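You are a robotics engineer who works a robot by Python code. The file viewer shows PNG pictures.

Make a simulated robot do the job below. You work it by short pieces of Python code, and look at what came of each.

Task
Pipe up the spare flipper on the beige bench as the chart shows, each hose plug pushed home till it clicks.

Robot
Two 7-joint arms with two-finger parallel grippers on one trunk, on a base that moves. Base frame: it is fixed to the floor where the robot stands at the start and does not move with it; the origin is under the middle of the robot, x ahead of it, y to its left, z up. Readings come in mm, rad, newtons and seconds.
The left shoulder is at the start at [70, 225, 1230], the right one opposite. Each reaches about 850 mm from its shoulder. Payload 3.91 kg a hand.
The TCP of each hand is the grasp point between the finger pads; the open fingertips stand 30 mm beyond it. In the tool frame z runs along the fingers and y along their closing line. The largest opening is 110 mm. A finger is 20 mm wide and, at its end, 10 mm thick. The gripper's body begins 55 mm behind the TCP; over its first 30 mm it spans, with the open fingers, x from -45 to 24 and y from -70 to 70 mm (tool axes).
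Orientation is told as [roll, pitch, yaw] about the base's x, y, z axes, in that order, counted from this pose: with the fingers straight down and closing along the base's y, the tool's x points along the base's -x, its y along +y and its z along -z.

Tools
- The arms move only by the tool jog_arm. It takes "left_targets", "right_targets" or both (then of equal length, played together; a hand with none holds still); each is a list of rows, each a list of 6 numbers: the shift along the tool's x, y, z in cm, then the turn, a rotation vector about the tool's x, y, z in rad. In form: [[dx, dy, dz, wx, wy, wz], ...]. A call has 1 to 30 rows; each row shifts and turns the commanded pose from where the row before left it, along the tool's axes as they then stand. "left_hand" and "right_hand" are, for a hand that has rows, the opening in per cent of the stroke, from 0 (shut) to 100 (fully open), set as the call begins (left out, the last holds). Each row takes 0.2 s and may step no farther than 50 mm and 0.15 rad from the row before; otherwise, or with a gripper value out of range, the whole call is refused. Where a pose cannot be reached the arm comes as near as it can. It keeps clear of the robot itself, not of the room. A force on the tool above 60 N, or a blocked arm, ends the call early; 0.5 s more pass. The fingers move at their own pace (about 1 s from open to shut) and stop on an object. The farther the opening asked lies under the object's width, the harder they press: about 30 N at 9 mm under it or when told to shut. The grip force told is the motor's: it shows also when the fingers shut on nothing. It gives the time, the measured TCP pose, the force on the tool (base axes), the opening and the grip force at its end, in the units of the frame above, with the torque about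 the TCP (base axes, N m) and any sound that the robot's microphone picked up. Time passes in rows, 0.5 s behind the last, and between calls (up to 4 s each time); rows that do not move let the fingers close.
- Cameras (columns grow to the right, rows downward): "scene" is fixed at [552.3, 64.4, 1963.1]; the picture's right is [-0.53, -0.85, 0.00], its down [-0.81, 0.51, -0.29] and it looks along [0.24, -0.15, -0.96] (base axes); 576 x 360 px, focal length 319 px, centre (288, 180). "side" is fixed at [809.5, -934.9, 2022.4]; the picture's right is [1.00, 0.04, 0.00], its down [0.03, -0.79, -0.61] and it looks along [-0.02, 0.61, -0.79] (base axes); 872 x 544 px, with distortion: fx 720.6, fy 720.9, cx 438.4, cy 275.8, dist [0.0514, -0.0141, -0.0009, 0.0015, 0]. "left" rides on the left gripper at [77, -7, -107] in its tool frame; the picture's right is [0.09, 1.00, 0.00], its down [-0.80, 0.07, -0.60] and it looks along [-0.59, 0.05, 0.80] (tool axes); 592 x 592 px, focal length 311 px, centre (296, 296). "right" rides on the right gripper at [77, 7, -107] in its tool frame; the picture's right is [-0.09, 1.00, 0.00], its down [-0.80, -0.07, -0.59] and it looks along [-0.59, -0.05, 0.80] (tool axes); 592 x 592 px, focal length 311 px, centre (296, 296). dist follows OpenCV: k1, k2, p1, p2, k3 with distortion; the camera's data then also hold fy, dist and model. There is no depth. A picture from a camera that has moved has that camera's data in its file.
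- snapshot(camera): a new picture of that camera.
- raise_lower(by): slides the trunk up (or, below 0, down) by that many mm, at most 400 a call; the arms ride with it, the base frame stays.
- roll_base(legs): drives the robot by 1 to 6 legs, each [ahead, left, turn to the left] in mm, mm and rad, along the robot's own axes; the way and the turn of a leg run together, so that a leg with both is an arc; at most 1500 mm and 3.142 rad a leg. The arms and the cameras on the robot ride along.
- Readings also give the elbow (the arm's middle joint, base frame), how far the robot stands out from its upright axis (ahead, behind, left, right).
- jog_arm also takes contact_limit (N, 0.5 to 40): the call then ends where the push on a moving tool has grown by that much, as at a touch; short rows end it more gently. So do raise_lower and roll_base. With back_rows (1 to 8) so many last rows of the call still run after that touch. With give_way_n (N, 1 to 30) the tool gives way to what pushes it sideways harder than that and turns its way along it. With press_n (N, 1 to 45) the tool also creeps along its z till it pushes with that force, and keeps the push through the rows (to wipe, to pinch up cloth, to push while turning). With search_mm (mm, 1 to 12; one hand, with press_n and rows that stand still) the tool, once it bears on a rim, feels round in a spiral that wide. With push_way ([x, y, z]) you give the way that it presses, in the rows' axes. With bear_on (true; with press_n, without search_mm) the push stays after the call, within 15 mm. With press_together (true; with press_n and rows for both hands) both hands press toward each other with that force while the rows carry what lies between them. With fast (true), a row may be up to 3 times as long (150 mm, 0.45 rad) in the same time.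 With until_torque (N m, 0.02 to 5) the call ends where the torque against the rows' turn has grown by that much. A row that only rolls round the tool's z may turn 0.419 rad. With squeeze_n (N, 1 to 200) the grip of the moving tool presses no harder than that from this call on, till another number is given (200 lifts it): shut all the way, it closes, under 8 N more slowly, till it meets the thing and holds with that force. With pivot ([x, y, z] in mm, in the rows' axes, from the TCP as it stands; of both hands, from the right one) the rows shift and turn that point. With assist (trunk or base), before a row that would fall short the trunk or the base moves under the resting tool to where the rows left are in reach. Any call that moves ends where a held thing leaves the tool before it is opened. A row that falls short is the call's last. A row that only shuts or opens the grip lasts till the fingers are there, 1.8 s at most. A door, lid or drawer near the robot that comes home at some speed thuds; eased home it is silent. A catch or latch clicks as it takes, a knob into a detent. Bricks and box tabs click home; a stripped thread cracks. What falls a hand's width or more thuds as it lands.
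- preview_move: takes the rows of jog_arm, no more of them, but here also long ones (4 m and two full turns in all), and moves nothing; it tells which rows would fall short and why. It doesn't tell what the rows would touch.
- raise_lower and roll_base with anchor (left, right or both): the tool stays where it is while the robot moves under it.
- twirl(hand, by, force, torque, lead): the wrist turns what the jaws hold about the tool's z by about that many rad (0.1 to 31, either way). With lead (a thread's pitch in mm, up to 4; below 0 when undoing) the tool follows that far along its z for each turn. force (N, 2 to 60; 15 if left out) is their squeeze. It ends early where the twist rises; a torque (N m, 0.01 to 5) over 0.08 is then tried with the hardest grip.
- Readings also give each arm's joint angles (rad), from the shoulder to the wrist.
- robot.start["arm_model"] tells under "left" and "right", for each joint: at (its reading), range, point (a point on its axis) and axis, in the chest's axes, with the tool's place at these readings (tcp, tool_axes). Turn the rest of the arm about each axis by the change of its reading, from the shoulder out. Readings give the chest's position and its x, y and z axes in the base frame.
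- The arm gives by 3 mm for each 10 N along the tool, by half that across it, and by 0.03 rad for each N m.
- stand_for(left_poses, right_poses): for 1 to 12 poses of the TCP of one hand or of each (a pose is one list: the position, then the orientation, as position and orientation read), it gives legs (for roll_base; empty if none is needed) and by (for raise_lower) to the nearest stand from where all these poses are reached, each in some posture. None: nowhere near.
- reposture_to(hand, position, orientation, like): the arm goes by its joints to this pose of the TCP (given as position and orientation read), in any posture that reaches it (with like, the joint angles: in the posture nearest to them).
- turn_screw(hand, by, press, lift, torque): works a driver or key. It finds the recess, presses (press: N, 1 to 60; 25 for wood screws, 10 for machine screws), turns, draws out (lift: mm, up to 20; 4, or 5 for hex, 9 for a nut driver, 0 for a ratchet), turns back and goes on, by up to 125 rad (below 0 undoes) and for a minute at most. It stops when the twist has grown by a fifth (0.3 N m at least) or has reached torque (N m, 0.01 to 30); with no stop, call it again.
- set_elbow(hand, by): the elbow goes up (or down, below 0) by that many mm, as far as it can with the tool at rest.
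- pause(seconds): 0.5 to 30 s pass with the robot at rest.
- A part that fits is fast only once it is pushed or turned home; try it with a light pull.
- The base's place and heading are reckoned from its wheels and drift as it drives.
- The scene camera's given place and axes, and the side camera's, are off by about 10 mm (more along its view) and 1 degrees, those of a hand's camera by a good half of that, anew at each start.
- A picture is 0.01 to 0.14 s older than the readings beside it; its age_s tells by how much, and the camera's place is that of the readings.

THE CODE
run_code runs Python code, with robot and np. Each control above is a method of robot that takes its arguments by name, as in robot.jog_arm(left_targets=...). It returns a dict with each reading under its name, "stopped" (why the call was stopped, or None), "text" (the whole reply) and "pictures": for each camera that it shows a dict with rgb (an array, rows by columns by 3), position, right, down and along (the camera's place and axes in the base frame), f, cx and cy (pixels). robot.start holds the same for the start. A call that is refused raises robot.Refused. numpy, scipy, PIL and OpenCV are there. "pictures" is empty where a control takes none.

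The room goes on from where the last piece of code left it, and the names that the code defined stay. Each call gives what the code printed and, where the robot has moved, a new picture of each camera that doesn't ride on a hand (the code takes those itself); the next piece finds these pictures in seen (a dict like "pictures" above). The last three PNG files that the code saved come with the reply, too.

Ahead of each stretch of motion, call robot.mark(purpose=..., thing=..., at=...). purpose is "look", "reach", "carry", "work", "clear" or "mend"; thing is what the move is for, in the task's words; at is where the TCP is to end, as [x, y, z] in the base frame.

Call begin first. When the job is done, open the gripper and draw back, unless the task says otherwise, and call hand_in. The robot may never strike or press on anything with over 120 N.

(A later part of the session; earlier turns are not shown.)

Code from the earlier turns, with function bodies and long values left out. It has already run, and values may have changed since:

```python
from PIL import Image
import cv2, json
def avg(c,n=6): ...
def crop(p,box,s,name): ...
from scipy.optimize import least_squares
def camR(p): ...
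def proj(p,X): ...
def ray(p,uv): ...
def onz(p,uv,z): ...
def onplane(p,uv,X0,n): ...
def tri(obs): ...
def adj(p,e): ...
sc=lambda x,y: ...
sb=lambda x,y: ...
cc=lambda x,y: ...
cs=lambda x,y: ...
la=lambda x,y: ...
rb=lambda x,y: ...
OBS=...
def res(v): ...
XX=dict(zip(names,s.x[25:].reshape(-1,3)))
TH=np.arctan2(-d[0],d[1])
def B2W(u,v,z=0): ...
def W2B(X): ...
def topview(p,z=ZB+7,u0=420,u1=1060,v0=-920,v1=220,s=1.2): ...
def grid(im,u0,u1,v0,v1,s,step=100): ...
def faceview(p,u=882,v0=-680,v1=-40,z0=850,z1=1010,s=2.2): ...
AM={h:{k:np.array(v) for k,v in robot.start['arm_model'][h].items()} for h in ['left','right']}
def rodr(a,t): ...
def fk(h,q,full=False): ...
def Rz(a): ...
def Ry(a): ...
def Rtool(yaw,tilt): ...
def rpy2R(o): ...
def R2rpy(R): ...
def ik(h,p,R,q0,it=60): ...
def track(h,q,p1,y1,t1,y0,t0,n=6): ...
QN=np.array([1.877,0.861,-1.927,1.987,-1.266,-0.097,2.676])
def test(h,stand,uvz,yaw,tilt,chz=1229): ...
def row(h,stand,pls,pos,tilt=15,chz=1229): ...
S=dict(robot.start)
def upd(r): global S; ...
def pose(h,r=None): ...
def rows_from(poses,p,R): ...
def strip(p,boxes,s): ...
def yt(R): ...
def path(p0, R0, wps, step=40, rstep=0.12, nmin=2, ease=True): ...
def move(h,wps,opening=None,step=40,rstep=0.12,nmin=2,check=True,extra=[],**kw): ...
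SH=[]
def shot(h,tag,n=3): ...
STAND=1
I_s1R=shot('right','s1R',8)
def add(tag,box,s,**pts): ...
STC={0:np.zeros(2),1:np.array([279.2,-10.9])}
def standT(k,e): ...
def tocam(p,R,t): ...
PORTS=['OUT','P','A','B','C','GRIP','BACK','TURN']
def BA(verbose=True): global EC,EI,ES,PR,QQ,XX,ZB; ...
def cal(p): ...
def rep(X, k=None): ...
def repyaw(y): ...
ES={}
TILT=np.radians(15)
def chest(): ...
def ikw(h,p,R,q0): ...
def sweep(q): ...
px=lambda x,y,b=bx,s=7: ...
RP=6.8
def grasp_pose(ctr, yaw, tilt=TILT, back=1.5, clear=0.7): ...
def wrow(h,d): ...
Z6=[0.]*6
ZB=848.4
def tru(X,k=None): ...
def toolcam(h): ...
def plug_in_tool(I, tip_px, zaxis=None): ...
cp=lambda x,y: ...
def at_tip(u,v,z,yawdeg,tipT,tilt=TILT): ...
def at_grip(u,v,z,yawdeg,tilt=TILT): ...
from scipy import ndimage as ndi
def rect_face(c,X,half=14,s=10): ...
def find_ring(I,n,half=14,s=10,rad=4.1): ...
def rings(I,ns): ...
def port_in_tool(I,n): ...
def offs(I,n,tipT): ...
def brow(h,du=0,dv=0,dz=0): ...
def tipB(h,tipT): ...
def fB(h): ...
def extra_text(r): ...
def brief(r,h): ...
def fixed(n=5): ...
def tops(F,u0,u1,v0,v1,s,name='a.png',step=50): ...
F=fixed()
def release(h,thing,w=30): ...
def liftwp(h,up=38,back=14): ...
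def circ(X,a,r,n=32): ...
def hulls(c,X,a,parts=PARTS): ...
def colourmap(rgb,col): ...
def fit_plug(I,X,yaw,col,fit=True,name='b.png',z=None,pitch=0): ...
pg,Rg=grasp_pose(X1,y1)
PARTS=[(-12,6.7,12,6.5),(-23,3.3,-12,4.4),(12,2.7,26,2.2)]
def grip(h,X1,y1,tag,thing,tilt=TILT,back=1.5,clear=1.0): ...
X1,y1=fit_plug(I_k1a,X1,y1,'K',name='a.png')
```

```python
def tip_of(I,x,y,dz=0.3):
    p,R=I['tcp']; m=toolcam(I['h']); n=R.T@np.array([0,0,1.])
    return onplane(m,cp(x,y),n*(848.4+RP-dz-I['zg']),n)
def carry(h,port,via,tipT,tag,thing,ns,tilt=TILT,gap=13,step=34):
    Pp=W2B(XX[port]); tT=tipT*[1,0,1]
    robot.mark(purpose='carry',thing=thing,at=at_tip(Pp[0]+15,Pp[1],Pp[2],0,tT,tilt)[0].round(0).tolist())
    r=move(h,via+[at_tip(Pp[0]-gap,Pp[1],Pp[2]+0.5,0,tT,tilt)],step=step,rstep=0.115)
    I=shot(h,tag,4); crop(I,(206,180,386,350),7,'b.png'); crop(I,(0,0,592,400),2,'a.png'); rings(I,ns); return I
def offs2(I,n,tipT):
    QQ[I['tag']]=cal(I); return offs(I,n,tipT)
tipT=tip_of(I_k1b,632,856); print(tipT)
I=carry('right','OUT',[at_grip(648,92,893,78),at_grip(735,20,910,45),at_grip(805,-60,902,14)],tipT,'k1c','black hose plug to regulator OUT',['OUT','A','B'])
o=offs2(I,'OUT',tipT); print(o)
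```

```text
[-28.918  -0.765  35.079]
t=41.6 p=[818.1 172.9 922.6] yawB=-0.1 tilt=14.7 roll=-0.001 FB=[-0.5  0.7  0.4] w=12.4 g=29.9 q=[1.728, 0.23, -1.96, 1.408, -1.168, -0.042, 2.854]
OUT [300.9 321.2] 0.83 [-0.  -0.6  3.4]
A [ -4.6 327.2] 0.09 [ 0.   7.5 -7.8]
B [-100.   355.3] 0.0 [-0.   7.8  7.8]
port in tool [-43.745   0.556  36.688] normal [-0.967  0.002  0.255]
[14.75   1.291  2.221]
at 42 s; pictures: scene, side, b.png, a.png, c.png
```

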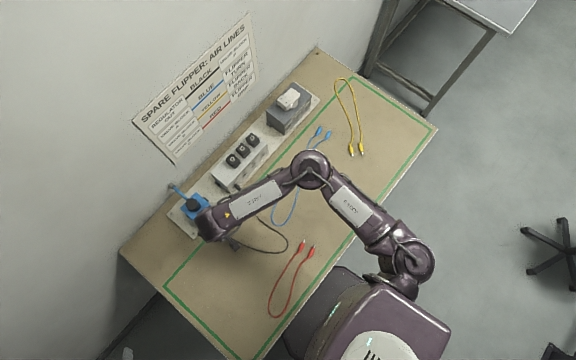

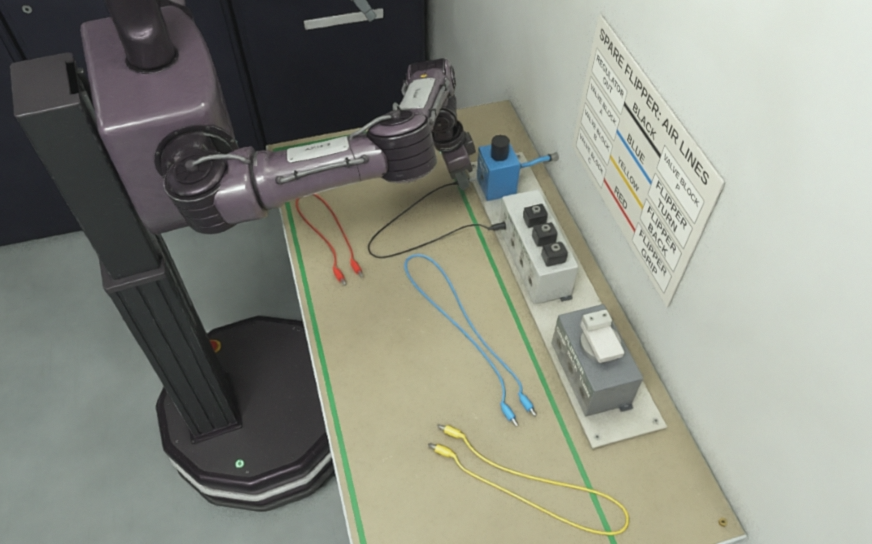

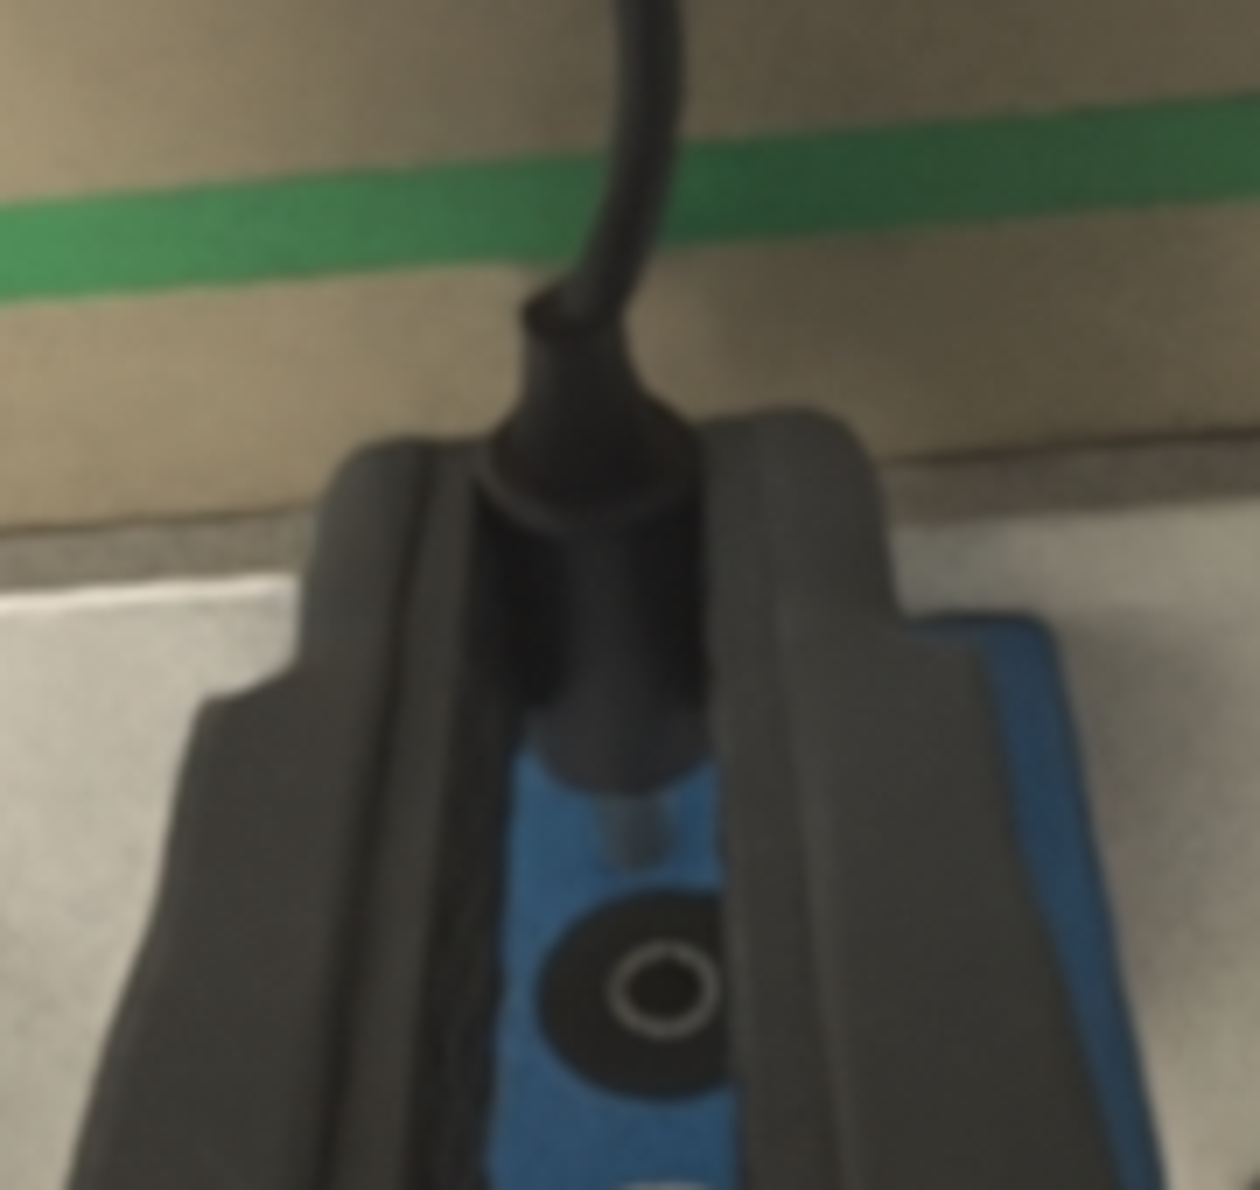

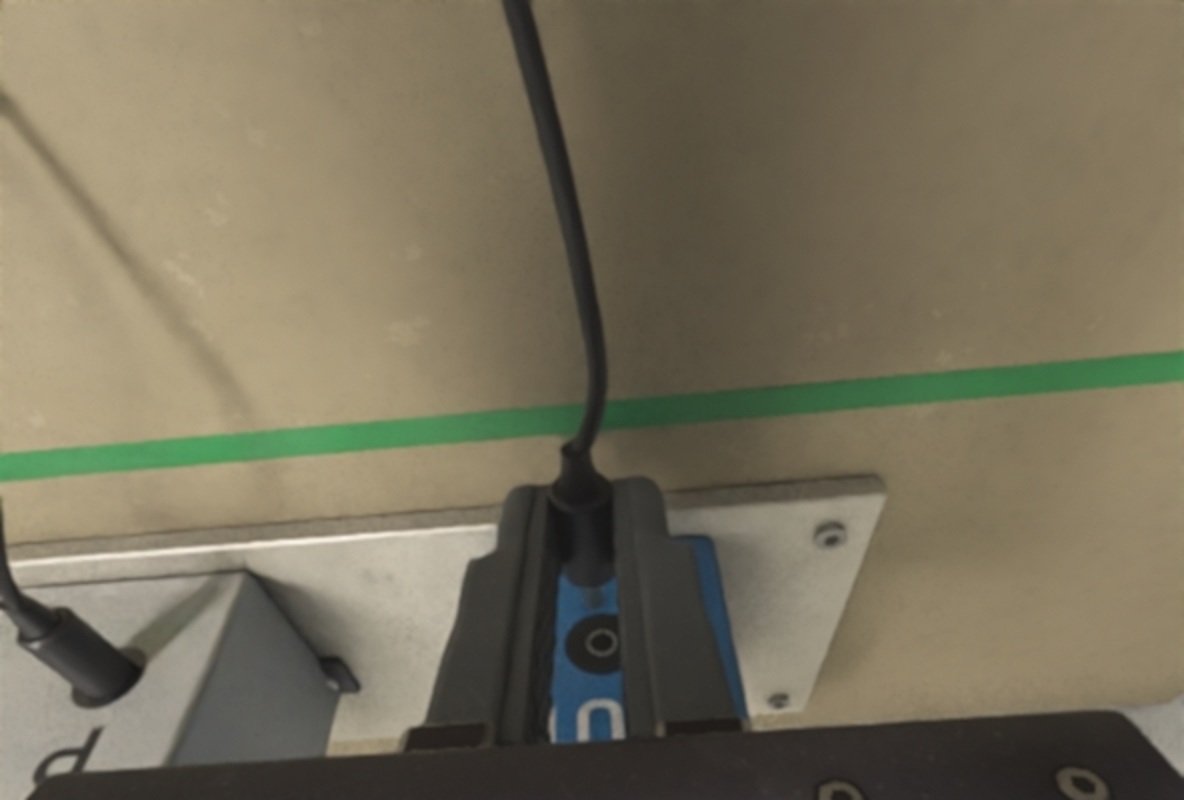

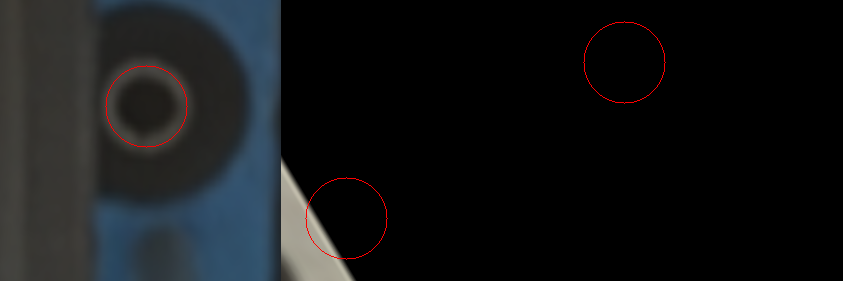

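```python
def green_pts(I,c):
    # centre points of the far green stripe in a hand picture
    f=I['rgb'].astype(np.float32); g=(f[...,1]-f[...,0])/(f.sum(2)+1); out=[]
    ug=W2B(XX['gFL'])[0]
    for v in np.arange(-880,160,8.):
        us=ug+np.arange(-16,16.01,0.1); X=np.array([B2W(u,v,ZB) for u in us]); 
        if ((X-c['position'])@c['along']).min()<30: continue
        uv=proj(c,X)
        if uv.min()<3 or uv[:,0].max()>588 or uv[:,1].max()>340: continue
        s_=ndi.map_coordinates(g,[uv[:,1]-.5,uv[:,0]-.5],order=1)
        if s_.max()<0.15 or not(-.08<s_[0]<-.02 and -.08<s_[-1]<-.02): continue
        m=s_>(s_.max()+s_[0])/2; w=m.sum()*0.1
        if 8<w<12.5 and (np.diff(m.astype(int))!=0).sum()==2: out.append((proj(c,B2W(us[m].mean(),v,ZB)),us[m].mean(),v,w))
    return out
for I in [I_s1R,I_k2a,I_k2e,I_k2f,I_k2h,I_k1c]:
    c=QQ.get(I['tag'],cal(I)); G=green_pts(I,c); a=np.array([g[1:] for g in G]); k=np.polyfit(a[:,1]+235,a[:,0],1)
    print(I['tag'],len(G),k,a[:,2].mean(), W2B(c['position']))
def local_pose(I,ug,ns,sp=1.5,sr=0.003):
    c0=cal(I); G=green_pts(I,c0); k=max(1,len(G))**.5/2
    def res(e):
        c=adj(c0,e); r=[(W2B(onz(c,g[0],ZB))[0]-ug)/0.25/k for g in G]
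        for n in ns:
            for t,uv in OBS[n]:
                if t==I['tag']: r+=list((proj(c,XX[n])-uv)/0.4)
        return np.r_[r,e[:3]/sp,e[3:]/sr]
    s=least_squares(res,np.zeros(6),x_scale=[1,1,1,.003,.003,.003]); c=adj(c0,s.x)
    print('n',len(G),'cam shift',(W2B(c['position'])-W2B(c0['position'])).round(2),'rot',s.x[3:].round(4),'cost',round(s.cost,1)); QQ[I['tag']]=c; return c
a=np.array([g[1:] for g in green_pts(I_k2e,QQ['k2e'])]); UG=a[:,0].mean(); print(UG)
local_pose(I_k2e,UG,PORTS); print(offs(I_k2e,'P',plug_in_tool(I_k2d,cp(632,838),848.4+RP+0.25)[0]))
local_pose(I_k1c,UG,PORTS); print(offs(I_k1c,'OUT',tipT))
```

```text
s1R 39 [ -0.    843.238] 8.561538461538461 [ 604.297 -255.127 1314.574]
k2a 50 [  0.003 842.592] 8.382 [ 598.412 -292.823 1172.943]
k2e 37 [  0.001 842.628] 9.059459459459461 [ 738.889 -227.125  996.029]
k2f 32 [  0.003 845.045] 9.325 [ 766.386 -227.718  999.676]
k2h 30 [  0.001 846.073] 9.313333333333334 [ 770.999 -228.329  998.45 ]
k1c 38 [  0.003 845.584] 9.247368421052633 [739.455 -84.324 997.094]
842.6233711527765
n 36 cam shift [0.02 0.2  0.37] rot [-0.     0.001 -0.   ] cost 0.3
port in tool [-42.941  -0.497  39.51 ] normal [-0.966  0.001  0.259]
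[16.313  0.102 -0.201]
n 38 cam shift [-1.61  0.5  -1.89] rot [ 0.002  0.001 -0.002] cost 2.0
port in tool [-45.157   0.476  38.304] normal [-0.967  0.     0.253]
[16.527  1.237  0.988]
at 42 s; pictures: none, as the robot has not moved
```

```python
def insert(h,o,tipT,thing,tag):
    p,R=pose(h); y=repyaw(TH)
    robot.mark(purpose='work',thing=thing,at=(p+np.array([np.cos(y),np.sin(y),0])*(o[0]+14.5)).round(0).tolist())
    t0=tipB(h,tipT); n=3; a=(o[0]-4)/n
    rows=[brow(h,a,o[1]/n,o[2]/n)]*n+[brow(h,3)]*4
    r=upd(robot.jog_arm(**{h+'_targets':rows},contact_limit=8)); brief(r,h); d=tipB(h,tipT)-t0; print('depth',d[0]-o[0],d)
    if r['stopped'] or d[0]-o[0]<5.5:
        shot(h,tag,4); crop(SH[-1],(206,180,386,350),7,'b.png'); return False
    return home(h,tipT,tag,t0[0]+o[0],17)
def home(h,tipT,tag,u0,dist):
    n=int(np.ceil(dist/2.5)); r=upd(robot.jog_arm(**{h+'_targets':[brow(h,dist/n)]*n},contact_limit=30)); brief(r,h); print('depth',tipB(h,tipT)[0]-u0)
    ok='snap' in r['text'] or 'click' in r['text']
    if ok:
        back=-fB(h)[0]*0.47+3.5
        r=upd(robot.jog_arm(**{h+'_targets':[brow(h,-back/4)]*4+[Z6]*2})); brief(r,h); print('after pull: depth',tipB(h,tipT)[0]-u0)
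    shot(h,tag,4); crop(SH[-1],(206,180,386,350),7,'b.png'); return ok
print(insert('right',np.array([16.5,1.15,1.15]),tipT,'black hose plug into regulator OUT','k1d'))
```

```text
t=43.6 p=[838.9 182.  923.5] yawB=-0.3 tilt=15.0 roll=0.0 FB=[ 3.6 -1.6  1.1] w=12.4 g=30.2 q=[1.719, 0.197, -1.977, 1.312, -1.148, -0.014, 2.805]
  >> stopped in row 7 (right hand): the force on the tool changed by as much as was asked; the commanded pose now lies on the row's line, as far along as the tool got
depth 6.237655304430177 [22.738  2.279  1.121]
False
at 44 s; pictures: scene, side, b.png
```

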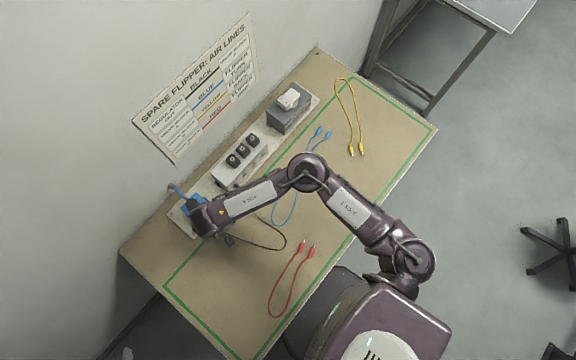

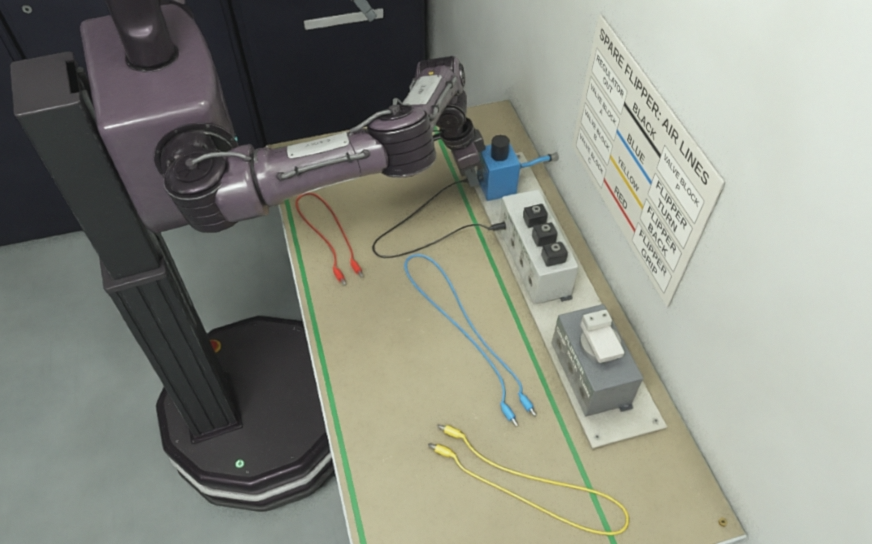

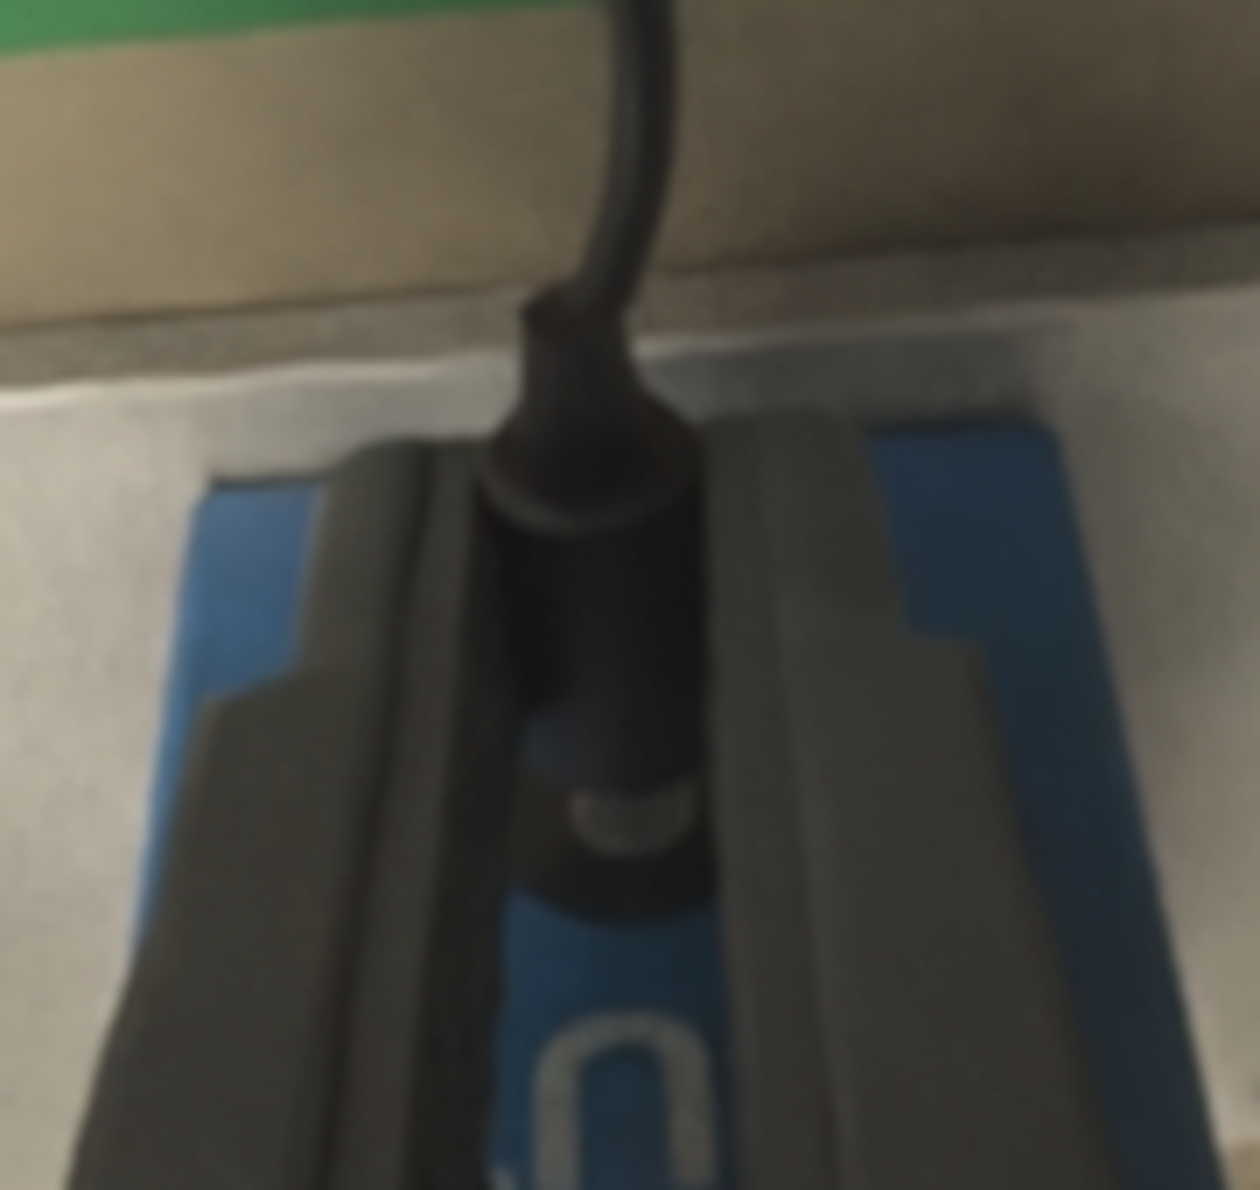

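```python
u0=tipB('right',tipT)[0]-6.2
print(home('right',tipT,'k1e',u0,21))
```

```text
t=45.8 p=[848.5 184.4 924.1] yawB=0.1 tilt=13.8 roll=-0.004 FB=[-17.3  -2.9   2.8] w=12.4 g=29.7 q=[1.705, 0.161, -1.983, 1.21, -1.154, 0.037, 2.74]
  >> heard: snap
depth 15.491142182678004
t=47.0 p=[848.  184.2 923.6] yawB=-0.1 tilt=14.9 roll=0.002 FB=[ 2.9 -0.5  0.9] w=12.4 g=30.0 q=[1.71, 0.185, -1.972, 1.264, -1.148, -0.002, 2.768]
after pull: depth 15.488635828994461
True
at 47 s; pictures: scene, side, b.png
```

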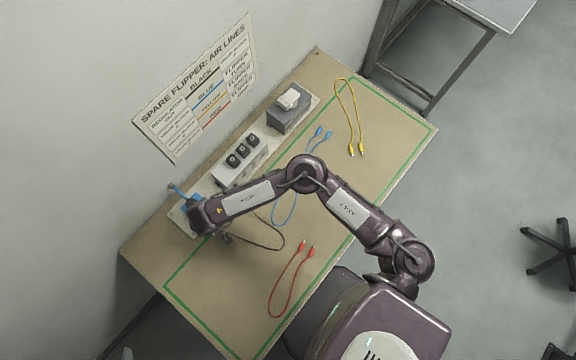

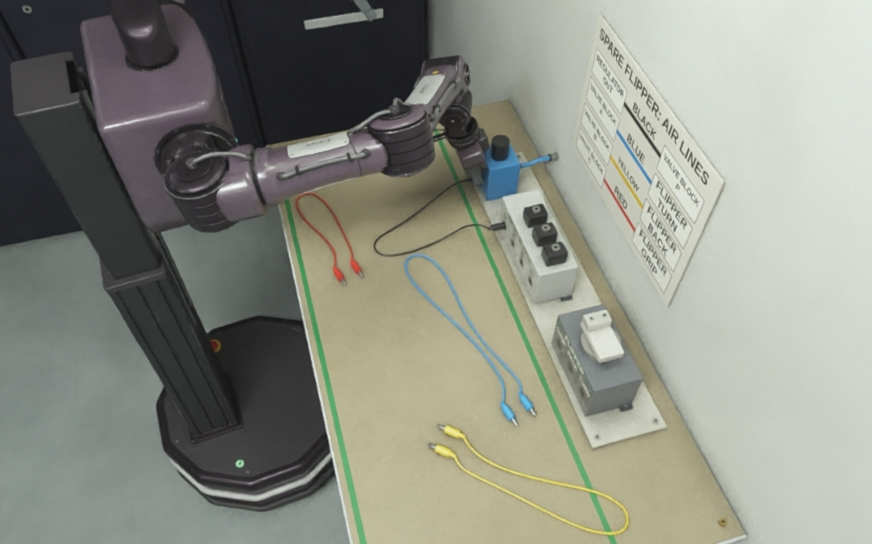

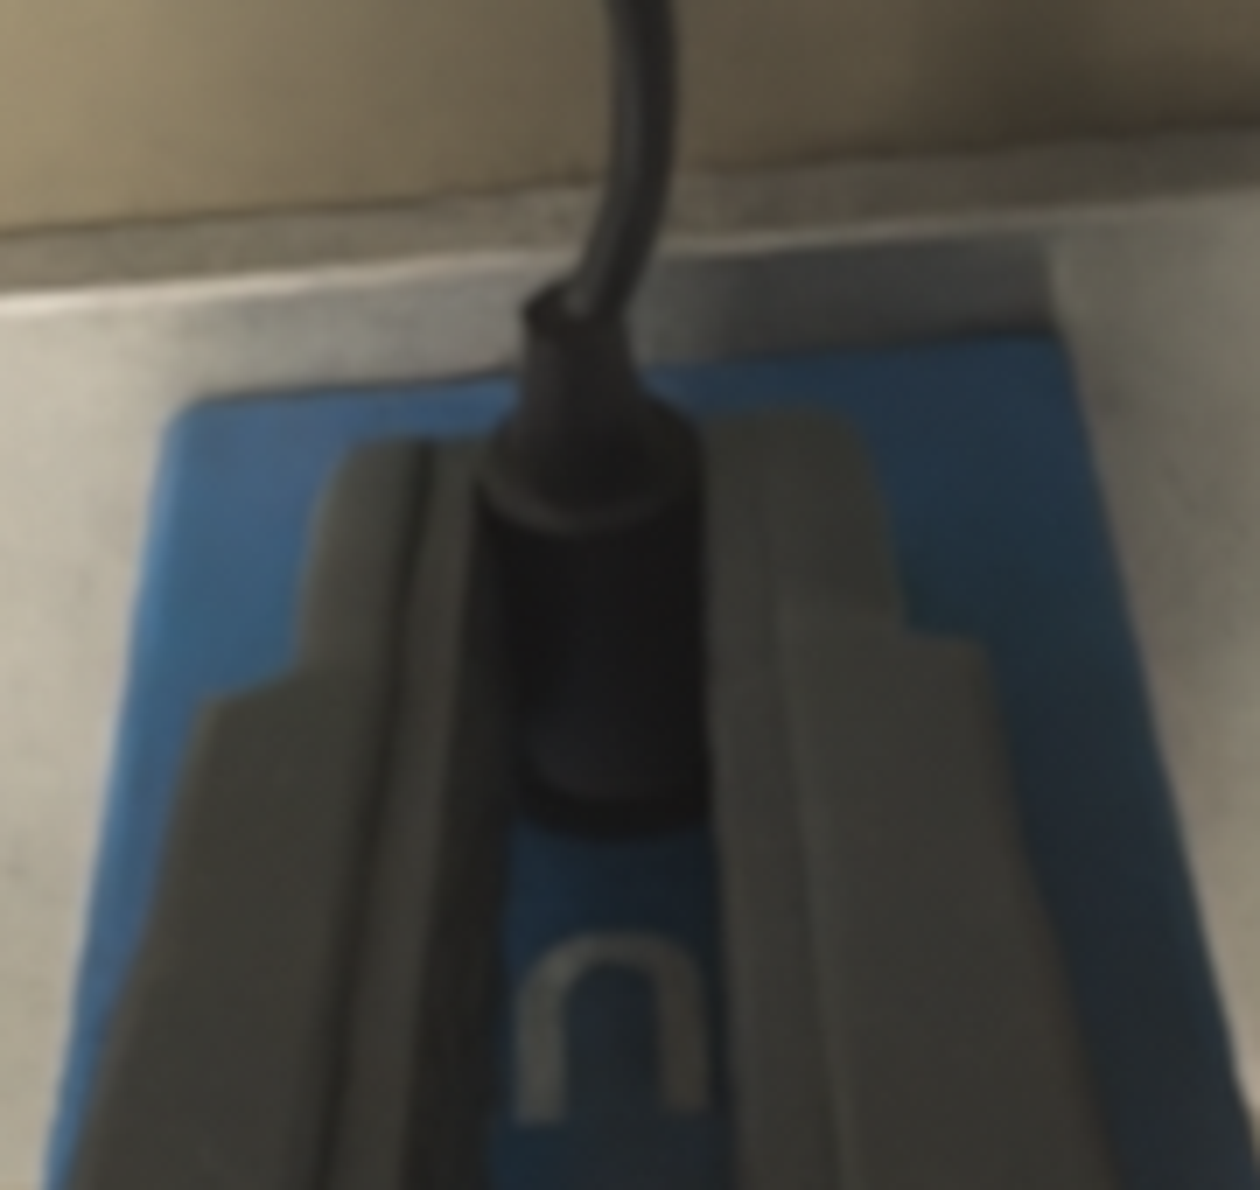

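```python
def relpose(x,y,z,yawdeg,tiltdeg):
    bx,by,bh=S['robot x, y, heading']; return np.array([bx,by,0])+Rz(bh)@np.array([x,y,z],float),Rtool(bh+np.radians(yawdeg),np.radians(tiltdeg))
lo,hi=AM['right']['range'].T
for cand in [(450,-330,1060,60,15),(480,-340,1060,50,20),(470,-320,1050,70,15),(500,-340,1060,45,25)]:
    P_,R_=relpose(*cand); q,ep,er=ikw('right',P_,R_,QN)
    p,R=pose('right'); rows=path(p,R,[liftwp('right'),at_grip(800,-170,1000,8),(P_,R_)],42)
    print(cand,q.round(2),round(ep,1),np.minimum(q-lo,hi-q).min().round(2),len(rows),robot.preview_move(right_targets=rows)['text'])
for st in [(290,-570,0),(280,-580,0),(270,-590,0)]:
    print(st,row('left',st,['B1','B2','R1','R2'],['A','TURN','C','GRIP']))
print(S['robot x, y, heading'],W2B(tru([*S['robot x, y, heading'][:2],0])))
```

```text
(450, -330, 1060, 60, 15) [ 2.35  1.28 -2.2   1.91 -1.38  0.35  1.14] 0.0 0.09 15 every row is in reach
(480, -340, 1060, 50, 20) [ 2.18  1.32 -2.02  1.83 -1.33  0.3   1.25] 0.0 0.13 13 every row is in reach
(470, -320, 1050, 70, 15) [ 2.24  1.19 -2.15  1.81 -1.34  0.4   0.97] 0.0 0.12 16 every row is in reach
(500, -340, 1060, 45, 25) [ 2.01  1.35 -1.85  1.81 -1.27  0.26  1.31] 0.0 0.2 13 every row is in reach
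(290, -570, 0) B1:0.45j5 B2:0.45j5 R1:0.16j4 R2:0.27j4 A:0.31j5 TURN:0.15j5 C:0.27j5 GRIP:0.19j5
(280, -580, 0) B1:0.45j5 B2:0.45j5 R1:0.20j4 R2:0.32j4 A:0.32j5 TURN:0.16j5 C:0.28j5 GRIP:0.21j5
(270, -590, 0) B1:0.45j5 B2:0.45j5 R1:0.25j4 R2:0.34j5 A:0.32j5 TURN:0.17j5 C:0.29j5 GRIP:0.22j5
[279.4, -10.8, 0.402] [ 261.958 -103.719    0.   ]
at 47 s; pictures: scene, side
```

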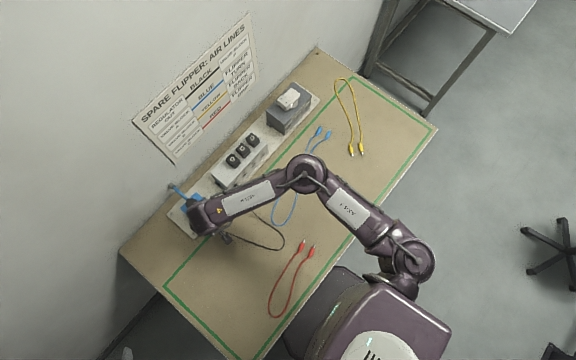

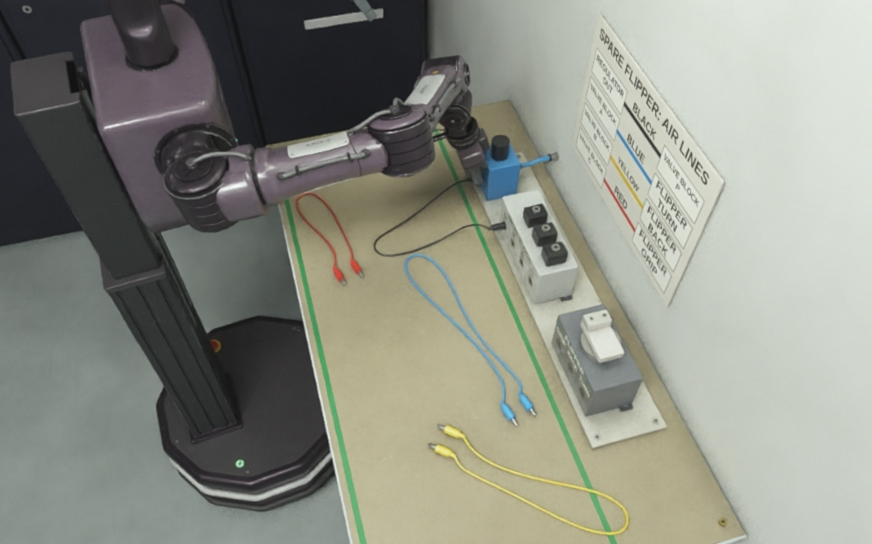

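```python
def drive(u,v,hdeg):
    global STAND
    bx,by,bh=S['robot x, y, heading']; d=Rz(-bh)@(rep(B2W(u,v))-[bx,by,0]); th=repyaw(TH+np.radians(hdeg))-bh
    if abs(th)<0.012: th=0.
    V=np.array([[np.sin(th),-(1-np.cos(th))],[1-np.cos(th),np.sin(th)]])/th if abs(th)>1e-6 else np.eye(2)
    leg=np.linalg.solve(V,d[:2]); print('leg',leg,th)
    r=upd(robot.roll_base(legs=[[float(leg[0]),float(leg[1]),float(th)]])); extra_text(r); print(r['stopped'],r['robot x, y, heading'])
    k=STAND+1; c=np.r_[r['robot x, y, heading'][:2],0]; STC[k]=c[:2]; ES[k]=np.r_[(tru(c)-c)[:2],ES[STAND][2]]; STAND=k
release('right','black hose plug in regulator OUT')
P_,R_=relpose(480,-340,1060,50,20)
robot.mark(purpose='clear',thing='black hose',at=P_.round(0).tolist())
r=move('right',[liftwp('right'),at_grip(800,-170,1000,8),(P_,R_)],step=42)
shot('right','p1',4)
robot.mark(purpose='reach',thing='blue hose plug',at=(rep(XX['B2'])+[0,0,26]).round(0).tolist())
drive(280,-575,0)
shot('left','s2L',6); shot('right','s2R',6)
crop(I_s2L,(0,0,592,400),2,'a.png'); crop(I_s2R,(0,0,592,400),2,'b.png'); crop(I_p1,(0,0,592,400),2,'c.png')
```

```text
t=47.8 p=[845.7 183.7 923.4] yawB=-0.1 tilt=14.9 roll=0.0 FB=[ 0.7 -0.   0.2] w=30.2 g=0.0 q=[1.709, 0.187, -1.972, 1.269, -1.148, -0.005, 2.772]
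t=50.9 p=[ 853.9 -137.5 1059.2] yawB=55.3 tilt=19.8 roll=0.006 FB=[-0.   0.9  0.4] w=30.2 g=0.0 q=[2.117, 1.328, -1.953, 1.838, -1.349, 0.284, 1.251]
leg [  -3.786 -471.757] -0.09352216901481553
None [436.2, -452.8, 0.307]
at 54 s; pictures: scene, side, a.png, b.png, c.png
```

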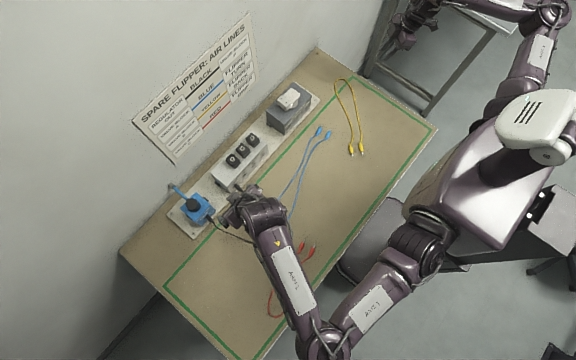

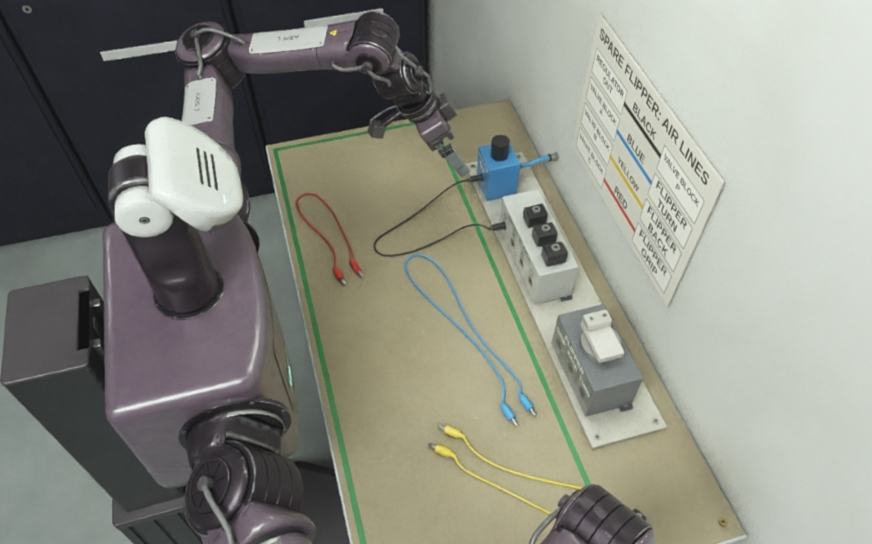

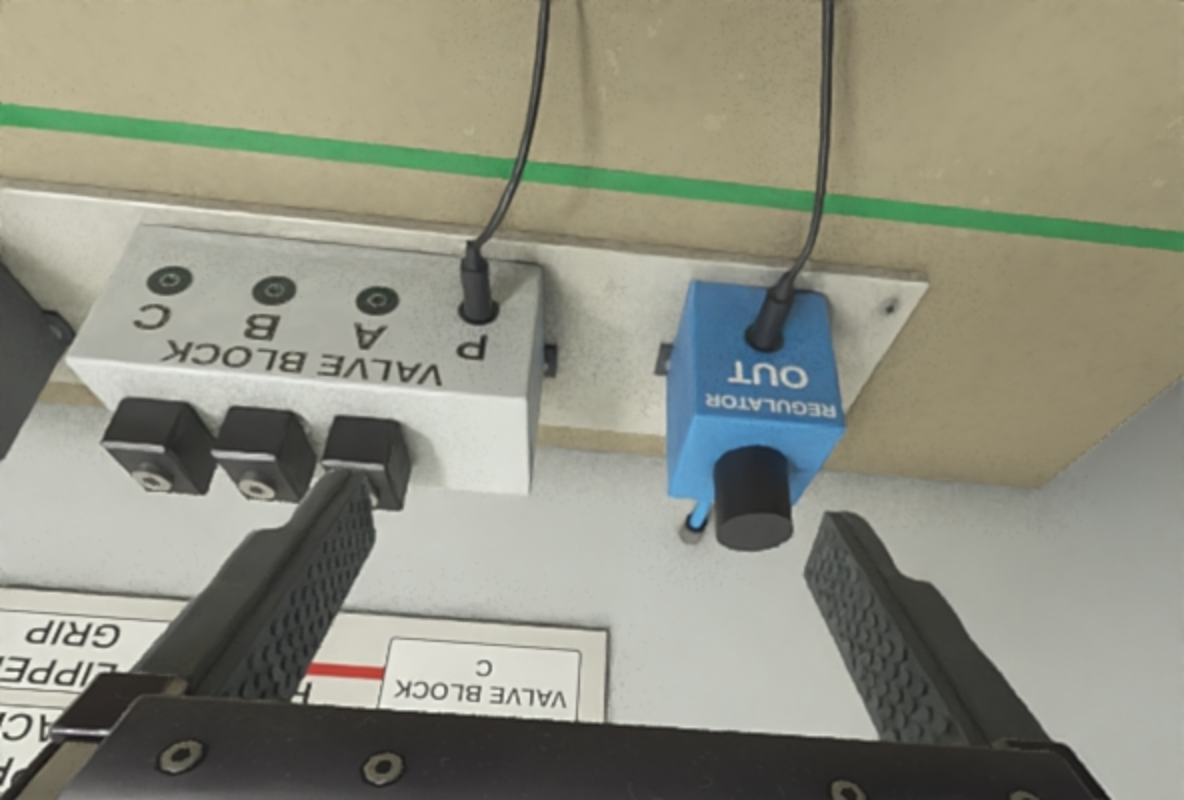

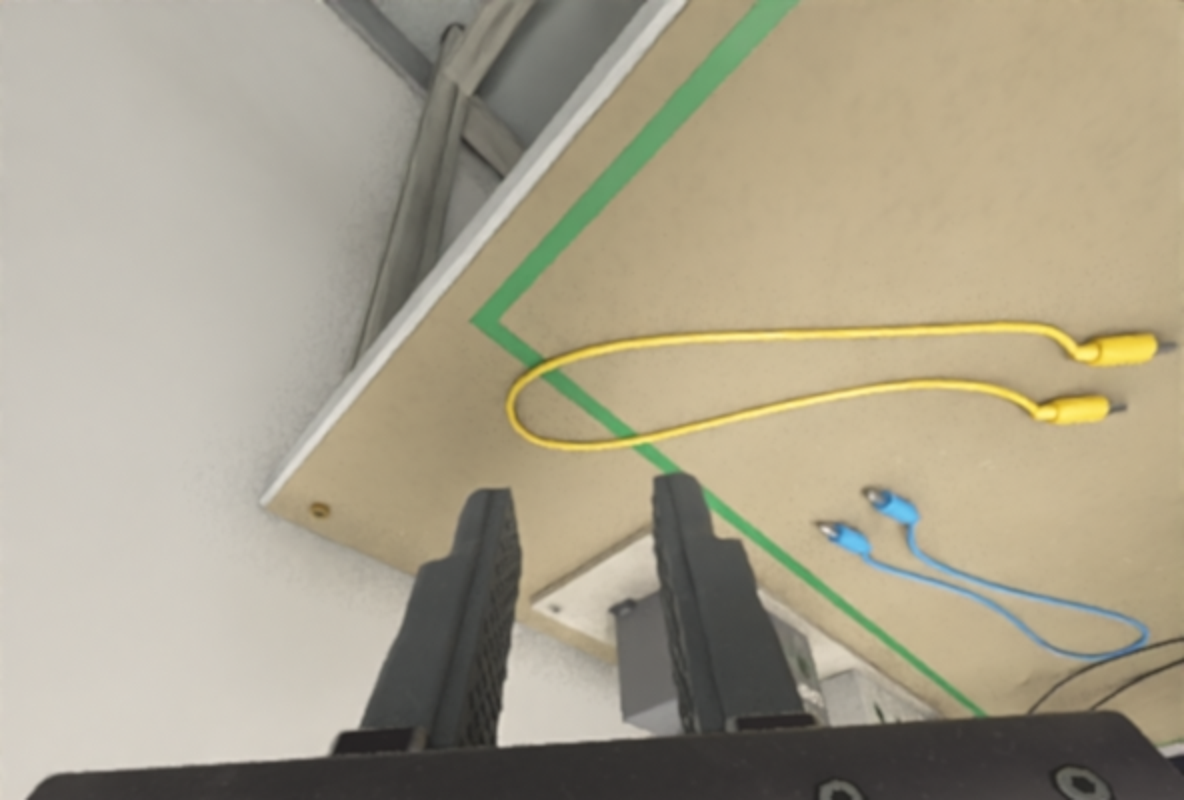

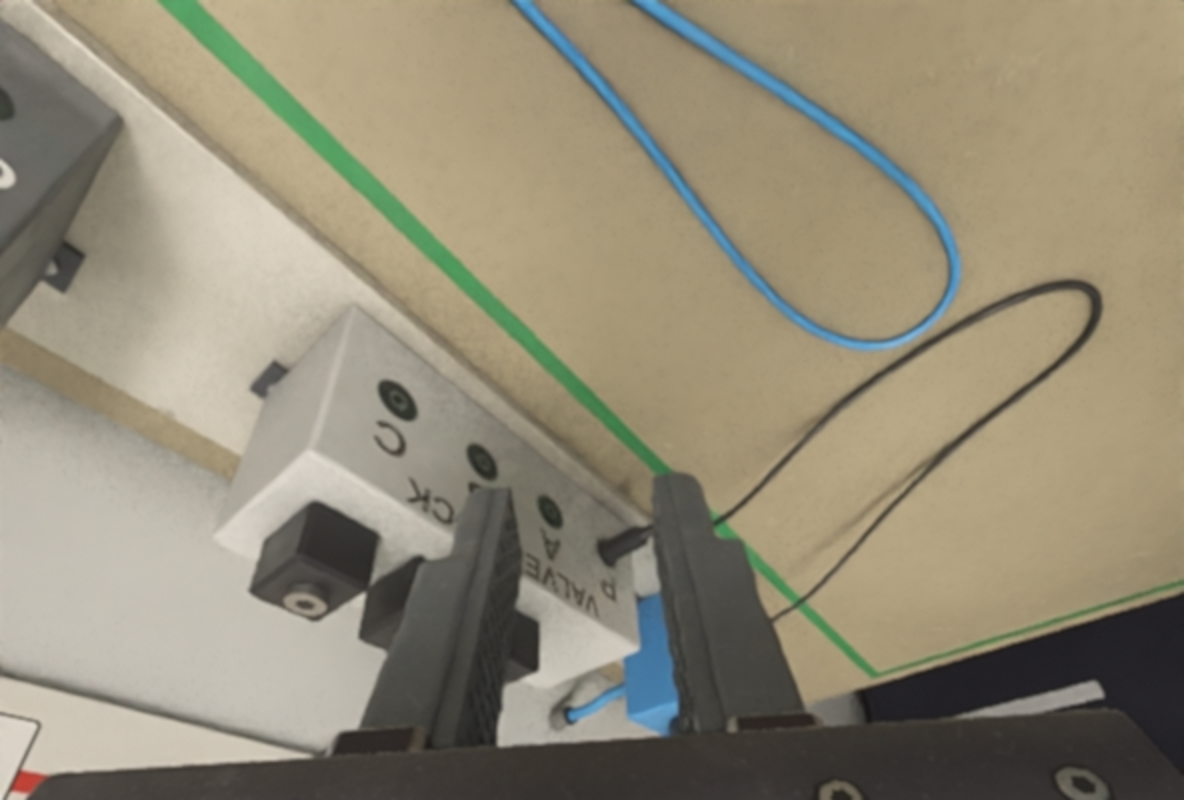

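```python
crop(I_s2L,(20,100,280,260),5,'a.png'); crop(I_s2L,(320,120,480,290),6,'b.png'); crop(I_s2R,(120,140,592,330),3,'c.png')
c=cal(I_s2L)
for n in ['A','B','C','vFR','vFL','so3','so2']: print(n,(proj(c,XX[n])-[20,100])*5)
for n in ['sFL','knob','rFR','rFL']: print(n,(proj(c,XX[n])-[320,120])*6)
c=cal(I_s2R)
for n in ['hole','Y1','Y2','B1','B2']: print(n,(proj(c,XX[n])-[120,140])*3)
```

```text
A [814.235 236.813]
B [556.428 210.87 ]
C [294.315 184.59 ]
vFR [ 31.393 378.214]
vFL [1175.581  486.686]
so3 [244.703 684.898]
so2 [510.61  707.328]
sFL [712.637 193.445]
knob [299.337 863.79 ]
rFR [120.806 510.781]
rFL [572.562 556.024]
hole [101.596 334.272]
Y1 [1254.115  182.855]
Y2 [1322.432   88.066]
B1 [979.377 332.991]
B2 [907.705 381.046]
at 54 s; pictures: a.png, b.png, c.png
```

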